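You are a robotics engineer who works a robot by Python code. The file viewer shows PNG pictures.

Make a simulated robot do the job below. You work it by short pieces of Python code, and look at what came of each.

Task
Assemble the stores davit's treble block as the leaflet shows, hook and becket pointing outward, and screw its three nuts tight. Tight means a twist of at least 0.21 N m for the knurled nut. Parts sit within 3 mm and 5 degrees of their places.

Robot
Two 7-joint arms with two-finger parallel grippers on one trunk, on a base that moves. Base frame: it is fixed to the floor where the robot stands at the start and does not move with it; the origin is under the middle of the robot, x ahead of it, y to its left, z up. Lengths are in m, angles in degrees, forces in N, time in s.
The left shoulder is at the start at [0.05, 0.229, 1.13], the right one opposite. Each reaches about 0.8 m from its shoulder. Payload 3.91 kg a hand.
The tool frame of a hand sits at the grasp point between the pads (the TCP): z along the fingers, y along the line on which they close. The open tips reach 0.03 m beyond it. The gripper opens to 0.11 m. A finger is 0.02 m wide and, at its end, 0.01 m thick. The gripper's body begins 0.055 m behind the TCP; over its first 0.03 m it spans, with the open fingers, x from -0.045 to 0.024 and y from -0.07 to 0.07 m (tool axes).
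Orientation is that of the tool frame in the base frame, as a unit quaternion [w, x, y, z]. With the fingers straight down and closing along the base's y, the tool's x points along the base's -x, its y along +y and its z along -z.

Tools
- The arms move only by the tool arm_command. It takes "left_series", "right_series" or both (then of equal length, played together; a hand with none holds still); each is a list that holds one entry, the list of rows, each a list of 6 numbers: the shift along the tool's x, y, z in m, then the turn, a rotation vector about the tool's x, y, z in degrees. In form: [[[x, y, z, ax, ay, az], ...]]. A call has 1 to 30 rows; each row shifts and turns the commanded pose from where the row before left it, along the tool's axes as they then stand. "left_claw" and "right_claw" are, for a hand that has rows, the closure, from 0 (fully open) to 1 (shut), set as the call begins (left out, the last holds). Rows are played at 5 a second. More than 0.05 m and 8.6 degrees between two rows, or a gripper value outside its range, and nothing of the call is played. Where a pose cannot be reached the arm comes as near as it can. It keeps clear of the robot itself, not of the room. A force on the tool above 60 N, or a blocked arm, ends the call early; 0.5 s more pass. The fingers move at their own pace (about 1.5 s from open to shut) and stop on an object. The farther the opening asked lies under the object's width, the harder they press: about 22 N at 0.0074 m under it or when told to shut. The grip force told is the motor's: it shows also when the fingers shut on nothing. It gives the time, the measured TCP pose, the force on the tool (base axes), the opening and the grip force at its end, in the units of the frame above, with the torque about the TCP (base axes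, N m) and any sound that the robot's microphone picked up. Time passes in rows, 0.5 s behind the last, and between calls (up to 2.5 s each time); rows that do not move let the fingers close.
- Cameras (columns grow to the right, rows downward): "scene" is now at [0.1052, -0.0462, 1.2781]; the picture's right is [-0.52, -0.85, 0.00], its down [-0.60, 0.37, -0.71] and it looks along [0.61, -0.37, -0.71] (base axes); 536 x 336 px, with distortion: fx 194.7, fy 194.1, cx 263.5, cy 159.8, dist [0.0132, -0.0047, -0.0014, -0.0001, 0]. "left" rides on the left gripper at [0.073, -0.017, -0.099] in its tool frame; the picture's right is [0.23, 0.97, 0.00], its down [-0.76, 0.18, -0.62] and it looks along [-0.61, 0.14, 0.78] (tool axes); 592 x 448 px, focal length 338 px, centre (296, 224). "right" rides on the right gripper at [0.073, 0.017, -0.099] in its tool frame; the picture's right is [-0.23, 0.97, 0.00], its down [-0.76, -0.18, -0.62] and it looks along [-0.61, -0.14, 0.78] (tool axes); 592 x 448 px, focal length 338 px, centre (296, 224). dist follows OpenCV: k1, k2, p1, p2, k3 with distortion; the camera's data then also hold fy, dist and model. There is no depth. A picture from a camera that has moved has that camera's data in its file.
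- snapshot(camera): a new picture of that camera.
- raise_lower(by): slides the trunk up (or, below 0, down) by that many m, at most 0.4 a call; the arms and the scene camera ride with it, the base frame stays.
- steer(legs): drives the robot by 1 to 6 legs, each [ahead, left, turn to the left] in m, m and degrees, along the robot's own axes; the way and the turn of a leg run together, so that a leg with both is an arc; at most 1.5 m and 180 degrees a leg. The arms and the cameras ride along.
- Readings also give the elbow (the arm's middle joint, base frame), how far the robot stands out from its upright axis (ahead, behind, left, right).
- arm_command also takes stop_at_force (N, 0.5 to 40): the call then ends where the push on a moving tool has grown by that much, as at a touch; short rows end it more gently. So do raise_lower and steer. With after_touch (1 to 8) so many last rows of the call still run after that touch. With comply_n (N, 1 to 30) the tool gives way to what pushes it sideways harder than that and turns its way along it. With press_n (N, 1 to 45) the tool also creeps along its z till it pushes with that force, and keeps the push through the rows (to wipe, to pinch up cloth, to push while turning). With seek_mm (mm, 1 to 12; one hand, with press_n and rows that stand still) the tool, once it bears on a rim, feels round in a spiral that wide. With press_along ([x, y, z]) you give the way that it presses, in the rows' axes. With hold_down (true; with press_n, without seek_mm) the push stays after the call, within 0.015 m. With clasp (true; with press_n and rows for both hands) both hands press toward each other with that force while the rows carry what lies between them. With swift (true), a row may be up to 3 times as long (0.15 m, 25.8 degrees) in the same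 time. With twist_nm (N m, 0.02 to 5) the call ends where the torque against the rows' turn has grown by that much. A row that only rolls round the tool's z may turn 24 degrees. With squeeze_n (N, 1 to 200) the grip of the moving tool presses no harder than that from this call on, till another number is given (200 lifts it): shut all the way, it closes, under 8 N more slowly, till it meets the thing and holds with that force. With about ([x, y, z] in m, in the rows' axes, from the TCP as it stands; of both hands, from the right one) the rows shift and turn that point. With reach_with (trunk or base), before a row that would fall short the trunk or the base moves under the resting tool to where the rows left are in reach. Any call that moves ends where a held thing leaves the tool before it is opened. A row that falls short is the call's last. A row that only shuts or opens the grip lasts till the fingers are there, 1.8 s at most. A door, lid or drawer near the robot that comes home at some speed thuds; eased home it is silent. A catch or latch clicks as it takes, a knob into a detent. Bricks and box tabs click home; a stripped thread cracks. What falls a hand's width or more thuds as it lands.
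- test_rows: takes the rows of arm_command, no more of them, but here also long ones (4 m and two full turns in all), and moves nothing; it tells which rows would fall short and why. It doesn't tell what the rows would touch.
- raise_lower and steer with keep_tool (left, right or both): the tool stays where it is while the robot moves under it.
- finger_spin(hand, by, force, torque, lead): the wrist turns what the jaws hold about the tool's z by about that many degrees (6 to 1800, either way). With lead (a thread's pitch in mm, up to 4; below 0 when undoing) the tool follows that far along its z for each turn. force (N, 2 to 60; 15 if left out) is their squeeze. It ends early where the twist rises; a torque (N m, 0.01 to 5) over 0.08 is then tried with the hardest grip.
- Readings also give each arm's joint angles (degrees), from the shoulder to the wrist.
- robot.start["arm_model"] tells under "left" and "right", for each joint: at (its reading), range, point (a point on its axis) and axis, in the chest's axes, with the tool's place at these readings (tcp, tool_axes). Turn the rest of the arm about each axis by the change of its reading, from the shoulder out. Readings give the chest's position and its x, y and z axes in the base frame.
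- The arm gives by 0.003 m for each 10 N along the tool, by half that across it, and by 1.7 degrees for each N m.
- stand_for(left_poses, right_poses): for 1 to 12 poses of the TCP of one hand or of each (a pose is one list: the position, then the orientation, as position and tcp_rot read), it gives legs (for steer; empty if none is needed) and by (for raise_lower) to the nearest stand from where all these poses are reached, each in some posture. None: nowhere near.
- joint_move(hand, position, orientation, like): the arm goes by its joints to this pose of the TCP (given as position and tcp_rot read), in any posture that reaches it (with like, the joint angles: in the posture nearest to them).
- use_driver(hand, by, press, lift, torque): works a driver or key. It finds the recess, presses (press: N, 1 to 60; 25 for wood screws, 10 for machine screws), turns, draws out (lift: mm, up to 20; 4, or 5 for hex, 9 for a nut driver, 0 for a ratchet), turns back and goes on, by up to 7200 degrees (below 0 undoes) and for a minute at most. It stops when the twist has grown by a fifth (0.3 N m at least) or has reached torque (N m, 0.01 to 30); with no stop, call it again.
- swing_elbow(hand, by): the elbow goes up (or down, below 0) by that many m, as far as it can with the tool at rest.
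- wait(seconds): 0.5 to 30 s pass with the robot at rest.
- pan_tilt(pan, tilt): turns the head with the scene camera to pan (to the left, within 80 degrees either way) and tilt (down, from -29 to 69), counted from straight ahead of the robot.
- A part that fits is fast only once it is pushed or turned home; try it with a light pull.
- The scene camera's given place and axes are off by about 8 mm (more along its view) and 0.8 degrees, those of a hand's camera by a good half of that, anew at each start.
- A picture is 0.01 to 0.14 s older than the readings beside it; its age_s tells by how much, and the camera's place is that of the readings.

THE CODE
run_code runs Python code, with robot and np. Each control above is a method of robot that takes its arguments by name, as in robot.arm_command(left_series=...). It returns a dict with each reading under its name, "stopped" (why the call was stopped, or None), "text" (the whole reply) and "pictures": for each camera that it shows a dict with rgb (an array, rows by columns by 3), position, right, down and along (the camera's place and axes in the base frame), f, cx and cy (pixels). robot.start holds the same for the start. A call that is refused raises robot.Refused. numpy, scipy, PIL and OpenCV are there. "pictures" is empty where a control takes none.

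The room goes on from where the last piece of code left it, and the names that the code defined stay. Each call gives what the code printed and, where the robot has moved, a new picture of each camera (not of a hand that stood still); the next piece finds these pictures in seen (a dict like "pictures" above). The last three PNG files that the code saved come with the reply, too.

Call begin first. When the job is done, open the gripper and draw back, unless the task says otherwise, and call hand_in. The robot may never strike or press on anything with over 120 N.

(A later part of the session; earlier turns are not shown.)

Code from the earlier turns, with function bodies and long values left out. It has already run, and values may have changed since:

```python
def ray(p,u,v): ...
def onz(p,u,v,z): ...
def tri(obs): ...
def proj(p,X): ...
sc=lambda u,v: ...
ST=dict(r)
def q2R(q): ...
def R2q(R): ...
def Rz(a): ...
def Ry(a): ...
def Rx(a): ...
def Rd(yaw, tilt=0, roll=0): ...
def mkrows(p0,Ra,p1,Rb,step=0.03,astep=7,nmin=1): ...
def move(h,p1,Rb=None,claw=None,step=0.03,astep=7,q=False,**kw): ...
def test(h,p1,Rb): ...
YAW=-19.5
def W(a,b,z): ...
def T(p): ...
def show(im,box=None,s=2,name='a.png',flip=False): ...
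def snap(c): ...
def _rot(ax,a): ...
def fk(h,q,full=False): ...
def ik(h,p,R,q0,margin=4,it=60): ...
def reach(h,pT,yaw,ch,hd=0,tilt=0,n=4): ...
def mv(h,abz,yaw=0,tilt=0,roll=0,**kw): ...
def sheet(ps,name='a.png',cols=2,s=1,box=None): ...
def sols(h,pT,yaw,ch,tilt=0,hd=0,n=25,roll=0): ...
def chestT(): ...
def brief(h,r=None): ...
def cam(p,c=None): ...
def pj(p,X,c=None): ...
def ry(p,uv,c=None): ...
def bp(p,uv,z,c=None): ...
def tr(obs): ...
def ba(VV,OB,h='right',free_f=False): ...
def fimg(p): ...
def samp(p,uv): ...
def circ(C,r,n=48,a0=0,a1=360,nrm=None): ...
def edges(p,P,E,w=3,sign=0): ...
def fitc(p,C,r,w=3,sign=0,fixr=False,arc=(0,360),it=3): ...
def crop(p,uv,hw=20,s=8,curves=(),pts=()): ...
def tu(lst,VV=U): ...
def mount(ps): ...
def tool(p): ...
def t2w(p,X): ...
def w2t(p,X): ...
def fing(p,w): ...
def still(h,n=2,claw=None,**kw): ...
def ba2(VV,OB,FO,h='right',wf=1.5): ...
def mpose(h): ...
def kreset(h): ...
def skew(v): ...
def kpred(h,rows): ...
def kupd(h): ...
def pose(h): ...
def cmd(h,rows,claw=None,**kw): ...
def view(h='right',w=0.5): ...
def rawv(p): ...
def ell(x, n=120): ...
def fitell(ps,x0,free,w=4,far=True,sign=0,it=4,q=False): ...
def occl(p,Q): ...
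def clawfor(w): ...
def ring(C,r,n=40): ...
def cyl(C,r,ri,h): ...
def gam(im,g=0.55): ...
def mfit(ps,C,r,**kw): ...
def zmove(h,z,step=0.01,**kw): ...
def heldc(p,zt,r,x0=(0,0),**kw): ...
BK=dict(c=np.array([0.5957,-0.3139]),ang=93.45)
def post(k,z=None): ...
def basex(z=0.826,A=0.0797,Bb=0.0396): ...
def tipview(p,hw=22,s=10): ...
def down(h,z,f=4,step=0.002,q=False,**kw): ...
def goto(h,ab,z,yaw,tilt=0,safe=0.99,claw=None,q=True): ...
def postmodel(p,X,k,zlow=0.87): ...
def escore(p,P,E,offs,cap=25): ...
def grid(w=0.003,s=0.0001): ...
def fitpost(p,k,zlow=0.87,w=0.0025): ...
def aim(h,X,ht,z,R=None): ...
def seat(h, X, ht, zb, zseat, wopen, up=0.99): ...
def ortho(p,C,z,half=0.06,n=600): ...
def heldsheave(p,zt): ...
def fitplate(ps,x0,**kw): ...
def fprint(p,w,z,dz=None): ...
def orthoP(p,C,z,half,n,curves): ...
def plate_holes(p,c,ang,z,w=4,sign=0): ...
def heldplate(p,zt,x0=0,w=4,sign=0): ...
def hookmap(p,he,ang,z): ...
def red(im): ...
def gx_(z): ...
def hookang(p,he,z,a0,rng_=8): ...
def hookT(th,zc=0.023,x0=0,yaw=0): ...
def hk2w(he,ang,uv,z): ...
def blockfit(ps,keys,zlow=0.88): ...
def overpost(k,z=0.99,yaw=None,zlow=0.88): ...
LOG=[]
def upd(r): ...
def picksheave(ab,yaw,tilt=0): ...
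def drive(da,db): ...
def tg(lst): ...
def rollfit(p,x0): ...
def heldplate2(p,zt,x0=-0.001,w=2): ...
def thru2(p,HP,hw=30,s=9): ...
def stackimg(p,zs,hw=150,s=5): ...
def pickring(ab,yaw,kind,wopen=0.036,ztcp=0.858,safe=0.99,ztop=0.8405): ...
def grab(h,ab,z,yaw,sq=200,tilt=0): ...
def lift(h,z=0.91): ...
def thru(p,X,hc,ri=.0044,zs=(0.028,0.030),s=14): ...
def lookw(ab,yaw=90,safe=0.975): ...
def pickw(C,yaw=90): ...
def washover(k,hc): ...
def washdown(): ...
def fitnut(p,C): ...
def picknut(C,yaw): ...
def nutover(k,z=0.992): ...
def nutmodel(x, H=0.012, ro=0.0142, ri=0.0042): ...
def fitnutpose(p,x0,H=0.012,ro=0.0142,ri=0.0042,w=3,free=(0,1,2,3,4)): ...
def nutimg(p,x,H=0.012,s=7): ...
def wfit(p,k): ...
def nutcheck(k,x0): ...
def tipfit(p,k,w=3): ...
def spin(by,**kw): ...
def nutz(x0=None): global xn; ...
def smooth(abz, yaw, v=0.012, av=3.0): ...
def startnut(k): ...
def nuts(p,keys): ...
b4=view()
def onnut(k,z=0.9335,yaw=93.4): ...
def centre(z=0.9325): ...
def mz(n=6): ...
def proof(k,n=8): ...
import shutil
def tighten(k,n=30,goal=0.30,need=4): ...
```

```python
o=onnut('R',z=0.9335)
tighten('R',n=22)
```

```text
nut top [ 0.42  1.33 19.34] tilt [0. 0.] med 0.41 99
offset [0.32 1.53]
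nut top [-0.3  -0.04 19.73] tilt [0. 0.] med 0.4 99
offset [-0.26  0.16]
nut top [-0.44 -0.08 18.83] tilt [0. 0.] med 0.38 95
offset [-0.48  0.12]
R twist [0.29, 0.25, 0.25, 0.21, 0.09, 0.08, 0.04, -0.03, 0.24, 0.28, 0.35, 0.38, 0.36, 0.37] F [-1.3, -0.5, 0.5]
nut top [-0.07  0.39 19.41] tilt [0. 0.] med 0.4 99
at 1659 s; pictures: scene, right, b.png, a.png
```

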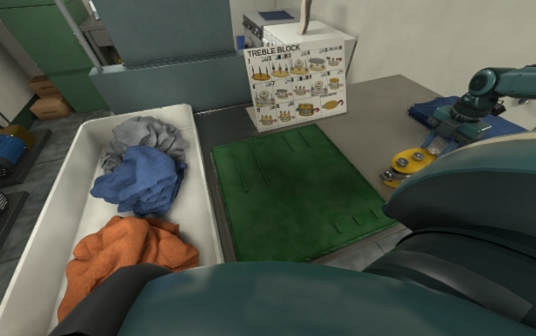

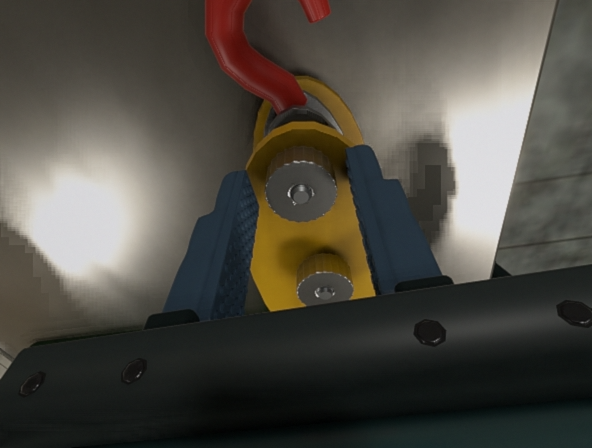

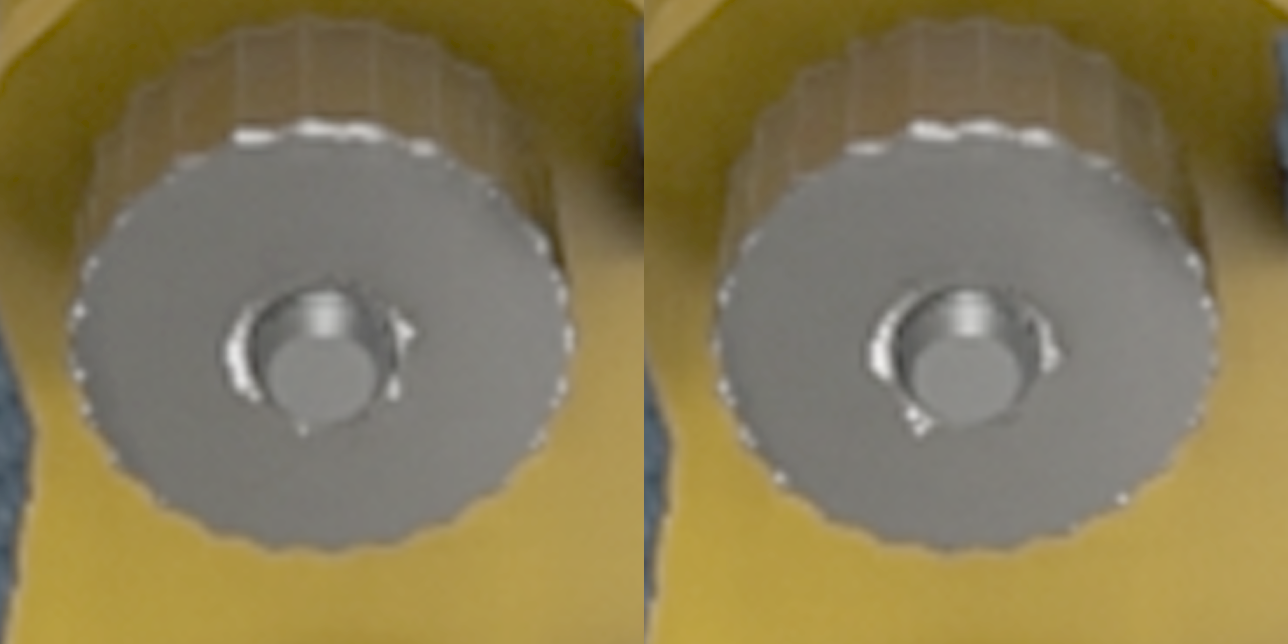

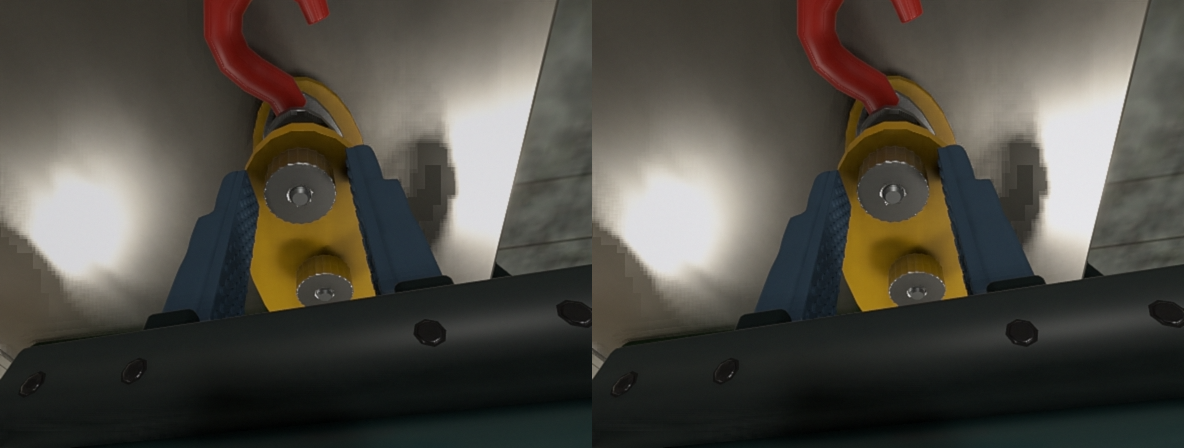

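```python
o=onnut('L',z=0.9335)
tighten('L',n=14,need=2)
shutil.copy('b.png','c.png')
o=onnut('C',z=0.9335)
tighten('C',n=20,goal=0.31,need=3)
```

```text
nut top [-1.13 -0.46 18.93] tilt [0. 0.] med 0.39 98
offset [-1.37 -0.26]
nut top [-0.23 -0.06 18.96] tilt [0. 0.] med 0.39 101
offset [-0.47  0.14]
nut top [-0.22 -0.06 17.89] tilt [0. 0.] med 0.37 98
offset [-0.55  0.14]
L twist [-0.02, 0.14, 0.37, 0.33] F [-0.1, 0.1, 0.0]
nut top [-0.34 -0.15 18.26] tilt [0. 0.] med 0.39 98
nut top [-0.54  0.37 19.6 ] tilt [0. 0.] med 0.39 99
offset [-0.6   0.57]
nut top [-0.57  0.32 18.62] tilt [0. 0.] med 0.38 99
offset [-0.66  0.52]
C twist [0.13, 0.04, -0.04, 0.25, 0.33, 0.36, 0.29, 0.25, 0.18, -0.03, 0.1, 0.0, 0.02, 0.27, 0.31] F [1.4, 1.6, 0.2]
nut top [-0.99  0.03 18.57] tilt [0. 0.] med 0.38 93
at 1701 s; pictures: scene, right, c.png, b.png, a.png
```

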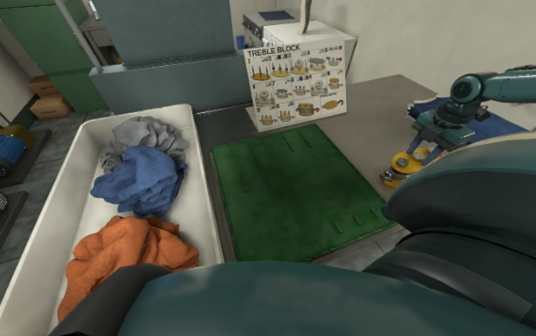

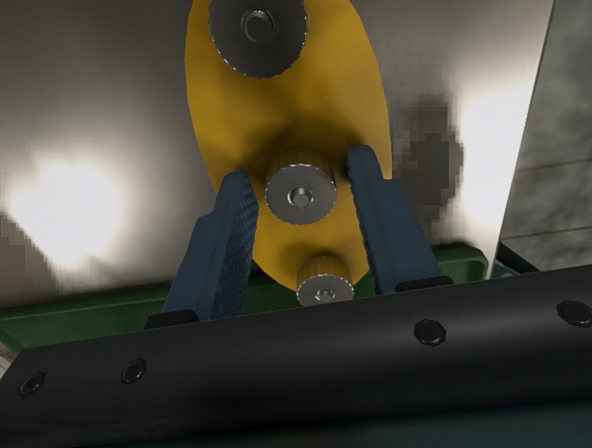

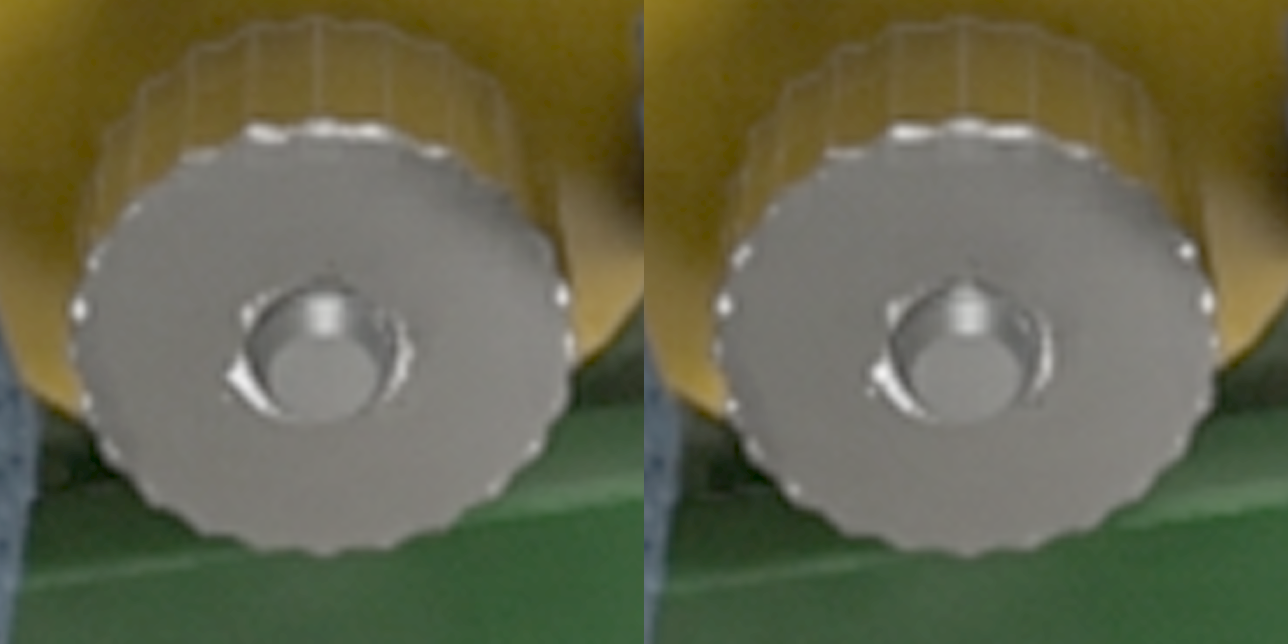

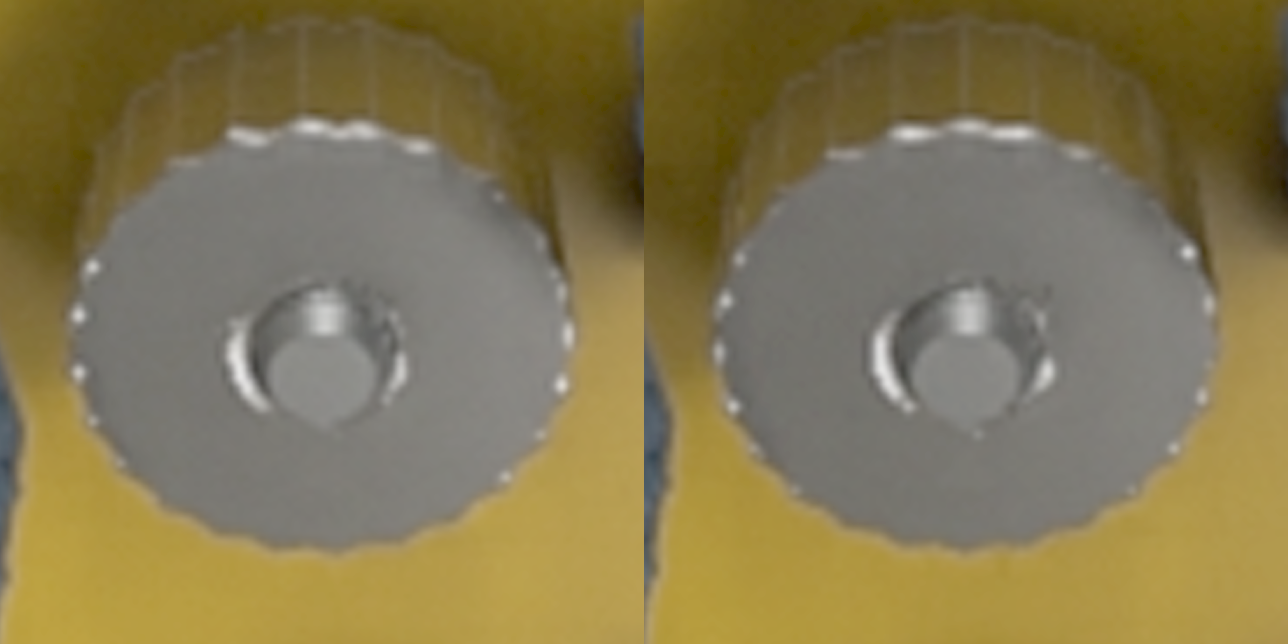

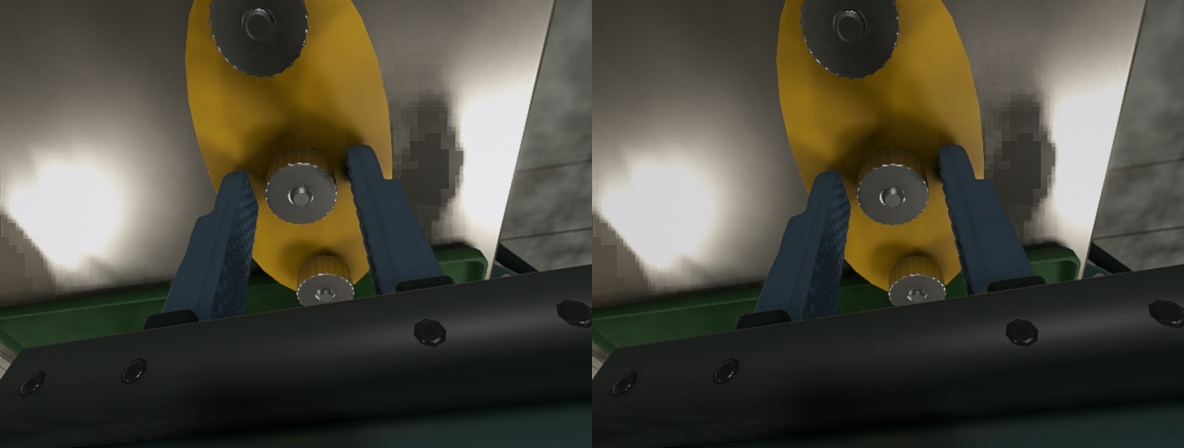

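```python
zmove('right',0.99,step=0.01,q=True)
mv('right',(0.600,-0.395,0.975),93.4,q=True);f1=view()
mv('right',(0.595,-0.31,1.01),0,astep=8,q=True);f2=view()
mv('right',(0.590,-0.235,0.975),-86.6,astep=8,q=True);f3=view()
N2=nuts(f2,'LCR');d=N2['L']-N2['R'];ang=np.degrees(np.arctan2(d[1],d[0]));print('ang',ang)
BK['c']=np.mean([N2[k][:2] for k in 'LCR'],0);BK['ang']=ang;print(BK)
NR=nuts(f1,'R')['R'];NL=nuts(f3,'L')['L']
print('hook',hookang(f1,NR,0.858,ang-180),'ideal',ang-180)
a=np.radians(ang);u=np.array([np.cos(a),np.sin(a),0])
lnL=[np.r_[NL[:2],0.862]+u*s for s in np.arange(-0.03,0.07,0.002)];lnR=[np.r_[NR[:2],0.858]-u*s for s in np.arange(-0.03,0.1,0.002)]
sheet([orthoP(f3,NL+u*0.025,0.862,0.05,600,[lnL]),orthoP(f1,NR-u*0.04,0.858,0.06,600,[lnR])],name='b.png')
mv('right',(0.57,-0.29,1.0),0,astep=8,q=True)
r=mv('right',(0.51,-0.31,0.96),0,28,claw=0.0,step=0.015,astep=4);f4=view()
show(gam(crop(f4,pj(f4,post('C',0.868)),170,4),.7)[::-1,::-1],s=1,name='a.png')
```

```text
L (array([ 0.593 , -0.2544,  0.9143]), np.float64(0.014033088043437364), 0.84375)
C (array([ 0.5963, -0.3139,  0.9137]), np.float64(0.013786133999456166), 0.921875)
R (array([ 0.5988, -0.3735,  0.9143]), np.float64(0.013752855195496247), 0.8125)
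ang 92.80153208504073
{'c': array([ 0.5961, -0.3139]), 'ang': np.float64(92.80153208504073)}
R (array([ 0.5982, -0.3742,  0.9143]), np.float64(0.013978539034705634), 0.921875)
L (array([ 0.593 , -0.2537,  0.9143]), np.float64(0.014094512864021238), 0.90625)
hook (np.float64(0.8143021914648212), np.float64(-85.19846791495927)) ideal -87.19846791495927
right t 1714.6 T [ 0.5101 -0.3101  0.9598] z [ 0.469  0.    -0.883] yaw -0.0 F [-0.6, 0.1, -0.6] M [0.0, 0.01, 0.01] w 0.1102 gf 0.1 q [ 62 136 -98 112 118 -33 -33] stop None
at 1715 s; pictures: scene, right, b.png, a.png
```

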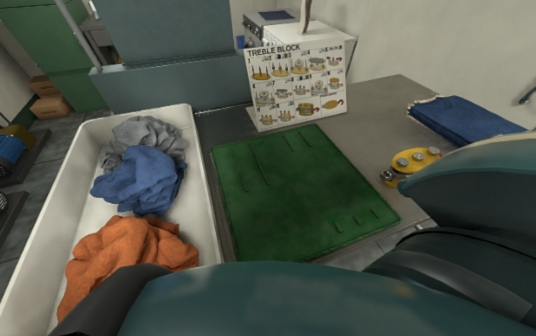

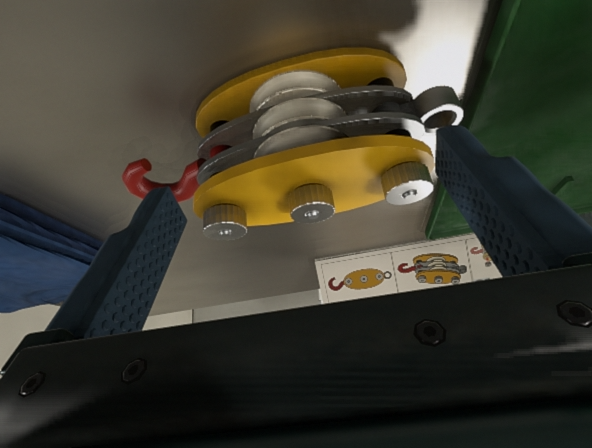

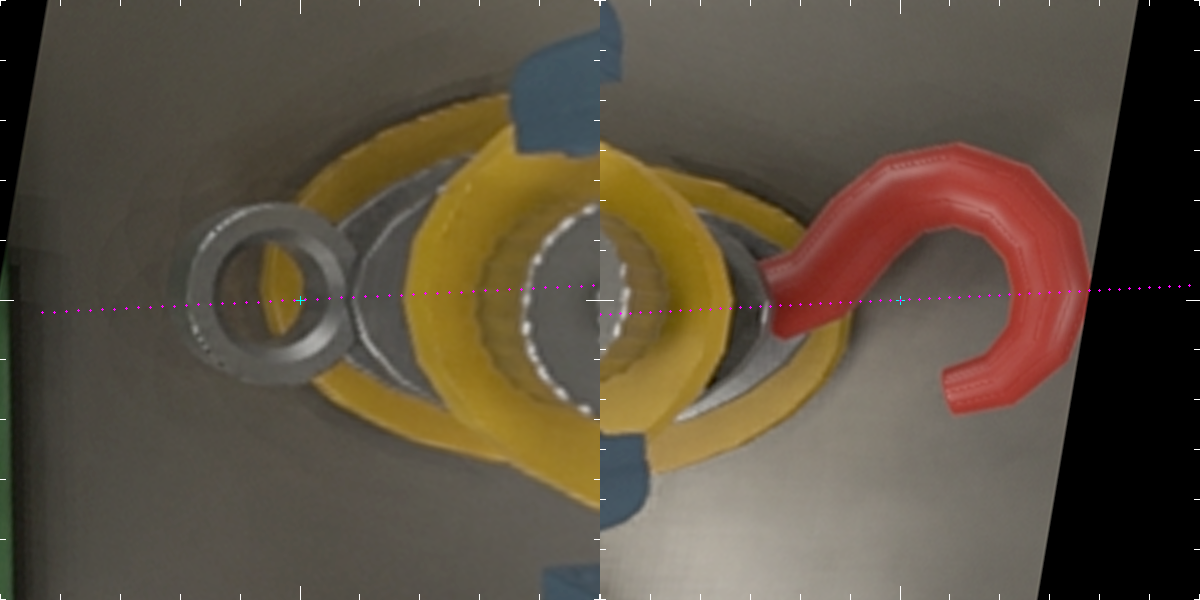

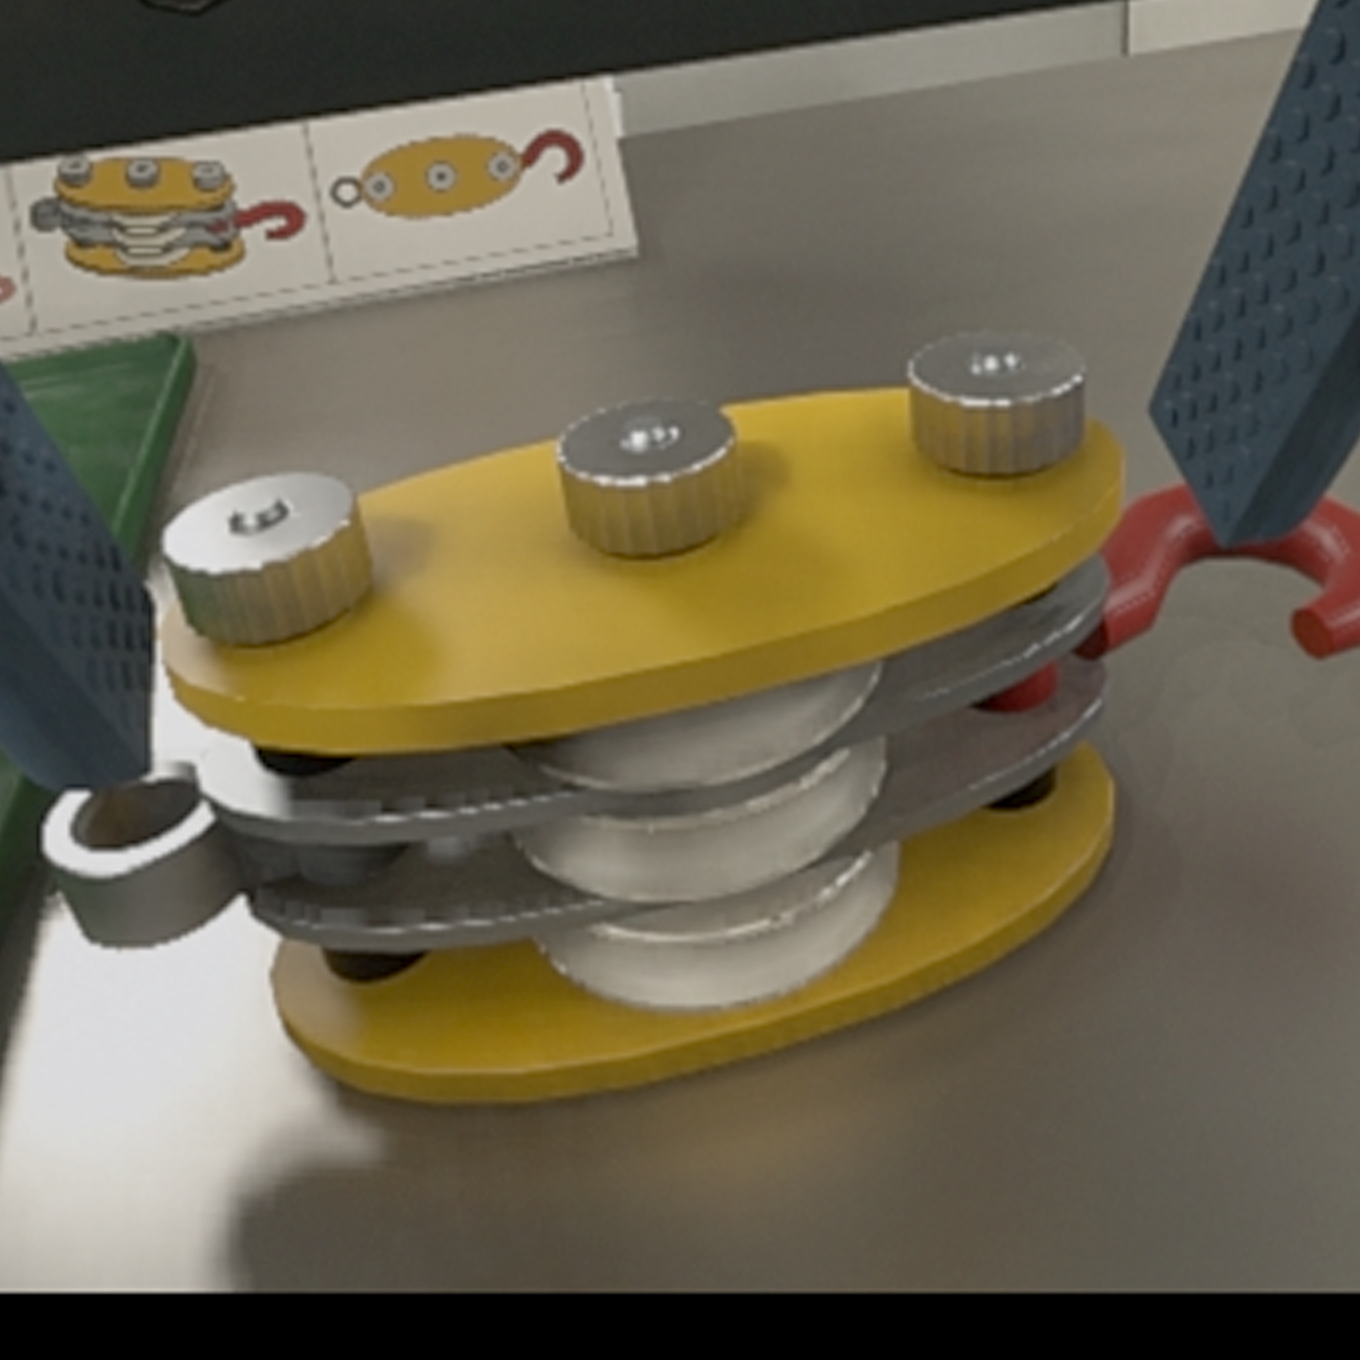

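```python
def nut2(p,k):
    o=fitc(p,post(k,0.9135),0.0142,6);o=fitc(p,o[0],0.0142,2);return o
ims=[]
L_,C_=nut2(f3,'L'),nut2(f3,'C');d=L_[0]-C_[0];a3=np.degrees(np.arctan2(d[1],d[0]));print('f3',L_,C_,a3)
for z in (0.862,0.865,0.868):
    c0=bp(f3,pj(f3,np.r_[L_[0][:2],0.862]+u*0.0305+[0.001,0,0]),z)
    o=fitc(f3,c0,0.0148,4,arc=(-30,210));o=fitc(f3,o[0],o[1],2,arc=(-30,210));e=o[0]-L_[0]
    print(z,o,'dist %.4f'%np.hypot(*e[:2]),'angle %.1f'%(np.degrees(np.arctan2(e[1],e[0]))-a3))
ims.append(gam(crop(f3,pj(f3,o[0]),45,7,[ring(o[0],o[1])])))
R_,C_=nut2(f1,'R'),nut2(f1,'C');d=R_[0]-C_[0];a1=np.degrees(np.arctan2(d[1],d[0]));print('f1',R_,C_,a1)
for z in (0.855,0.858,0.861): print(z,hookang(f1,R_[0],z,a1),a1)
R_,C_=nut2(b4,'R'),nut2(b4,'C');d=R_[0]-C_[0];a1=np.degrees(np.arctan2(d[1],d[0]));print('before',hookang(b4,R_[0],0.858,a1),a1)
ims.append(gam(crop(f3,pj(f3,post('L',0.9)),150,2.1)))
sheet(ims,name='b.png',s=1.2)
```

```text
f3 (array([ 0.5929, -0.2543,  0.9135]), np.float64(0.014159319221636343), 0.890625) (array([ 0.5954, -0.3138,  0.9135]), np.float64(0.014224560286020649), 0.84375) 92.34942554469526
0.862 (array([ 0.5926, -0.2251,  0.862 ]), np.float64(0.015321562870302405), 0.890625) dist 0.0292 angle -1.7
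0.865 (array([ 0.5928, -0.2241,  0.865 ]), np.float64(0.015086694616636323), 0.875) dist 0.0301 angle -2.0
0.868 (array([ 0.5929, -0.2232,  0.868 ]), np.float64(0.014877984988145935), 0.890625) dist 0.0310 angle -2.2
f1 (array([ 0.5983, -0.3737,  0.9135]), np.float64(0.014051910672363867), 0.9375) (array([ 0.5956, -0.3147,  0.9135]), np.float64(0.014044694964657668), 0.890625) -87.33968199875524
0.855 (np.float64(0.7961093196595654), np.float64(-84.83968199875524)) -87.33968199875524
0.858 (np.float64(0.8094632363480005), np.float64(-85.83968199875524)) -87.33968199875524
0.861 (np.float64(0.822944550669216), np.float64(-86.33968199875524)) -87.33968199875524
before (np.float64(0.7936836928265298), np.float64(-85.65395402330368)) -86.65395402330368
at 1715 s; pictures: b.png
```

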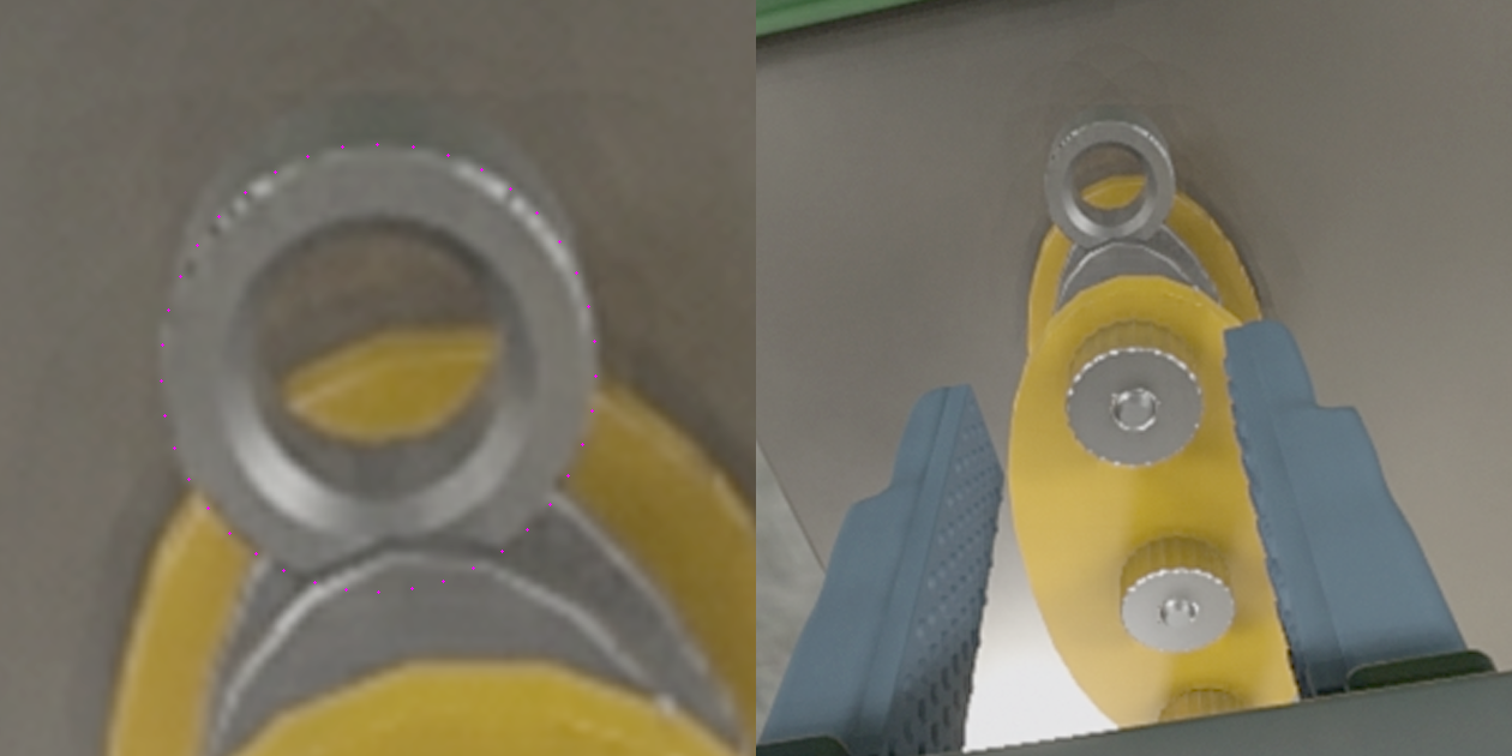

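```python
r=test('right',W(0.49,-0.34,1.07),Rd(YAW+0,20))
if 'every row' in r['text']: mv('right',(0.49,-0.34,1.07),0,20,claw=0.0,step=0.015)
upd(robot.wait(seconds=2));brief('right');brief('left')
f5=view();show(gam(f5['rgb'],.75),s=1.6,flip=True,name='b.png')
print([l for c,s,t in LOG if c and c>887 for l in t.split('\n') if any(w in l for w in('sound','heard','thud','click','crack','microphone'))])
```

```text
every row is in reach
right t 1717.1 T [ 0.4897 -0.3397  1.0698] z [ 0.342 -0.    -0.94 ] yaw -0.0 F [0.2, 0.2, -0.1] M [-0.01, 0.02, -0.01] w 0.1102 gf 0.0 q [ 56 142 -78 105 125 -57 -34] stop None 
right t 1719.1 T [ 0.4897 -0.3397  1.0698] z [ 0.342 -0.    -0.94 ] yaw -0.0 F [-0.9, 0.4, -0.7] M [0.03, -0.03, 0.01] w 0.1102 gf 0.0 q [ 56 142 -78 105 125 -56 -34] stop None 
left t 1719.1 T [0.483  0.5335 1.2393] z [ 0.001  0.006 -1.   ] yaw 8.0 F [0.5, 0.5, 0.1] M [0.0, 0.02, -0.01] w 0.1101 gf 0.1 q [ 155   59 -109  125  -42  103 -114] stop None 
[]
at 1720 s; pictures: scene, right, b.png
```

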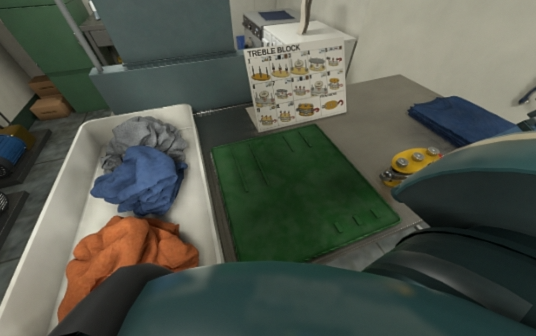

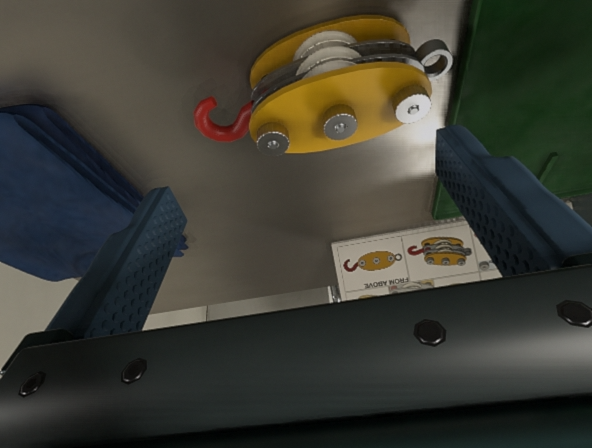

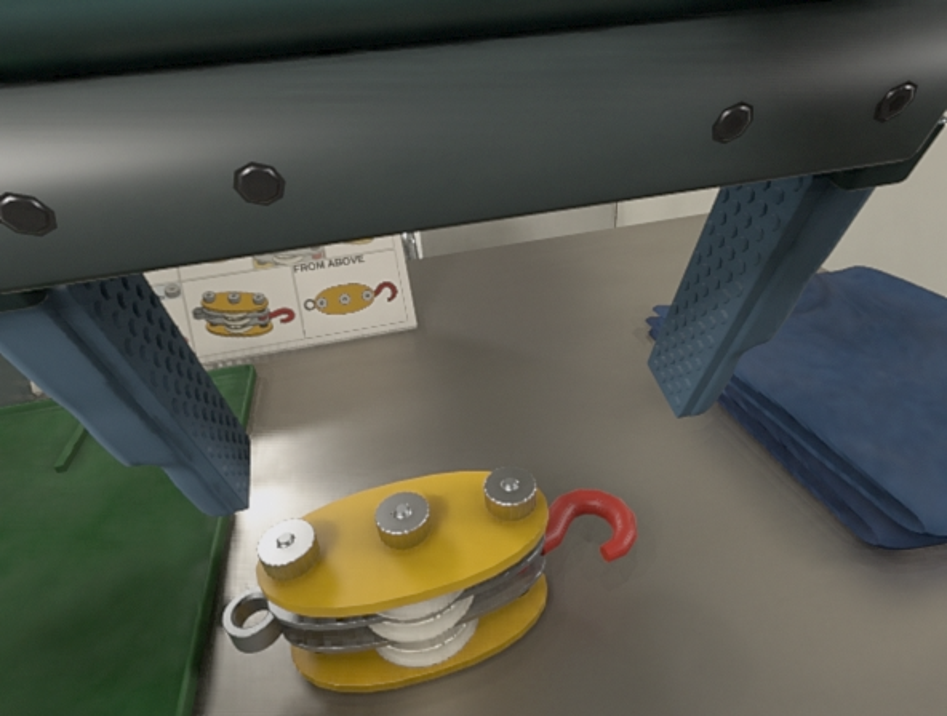

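Request:
hand_in()

```text
Handed in.
```

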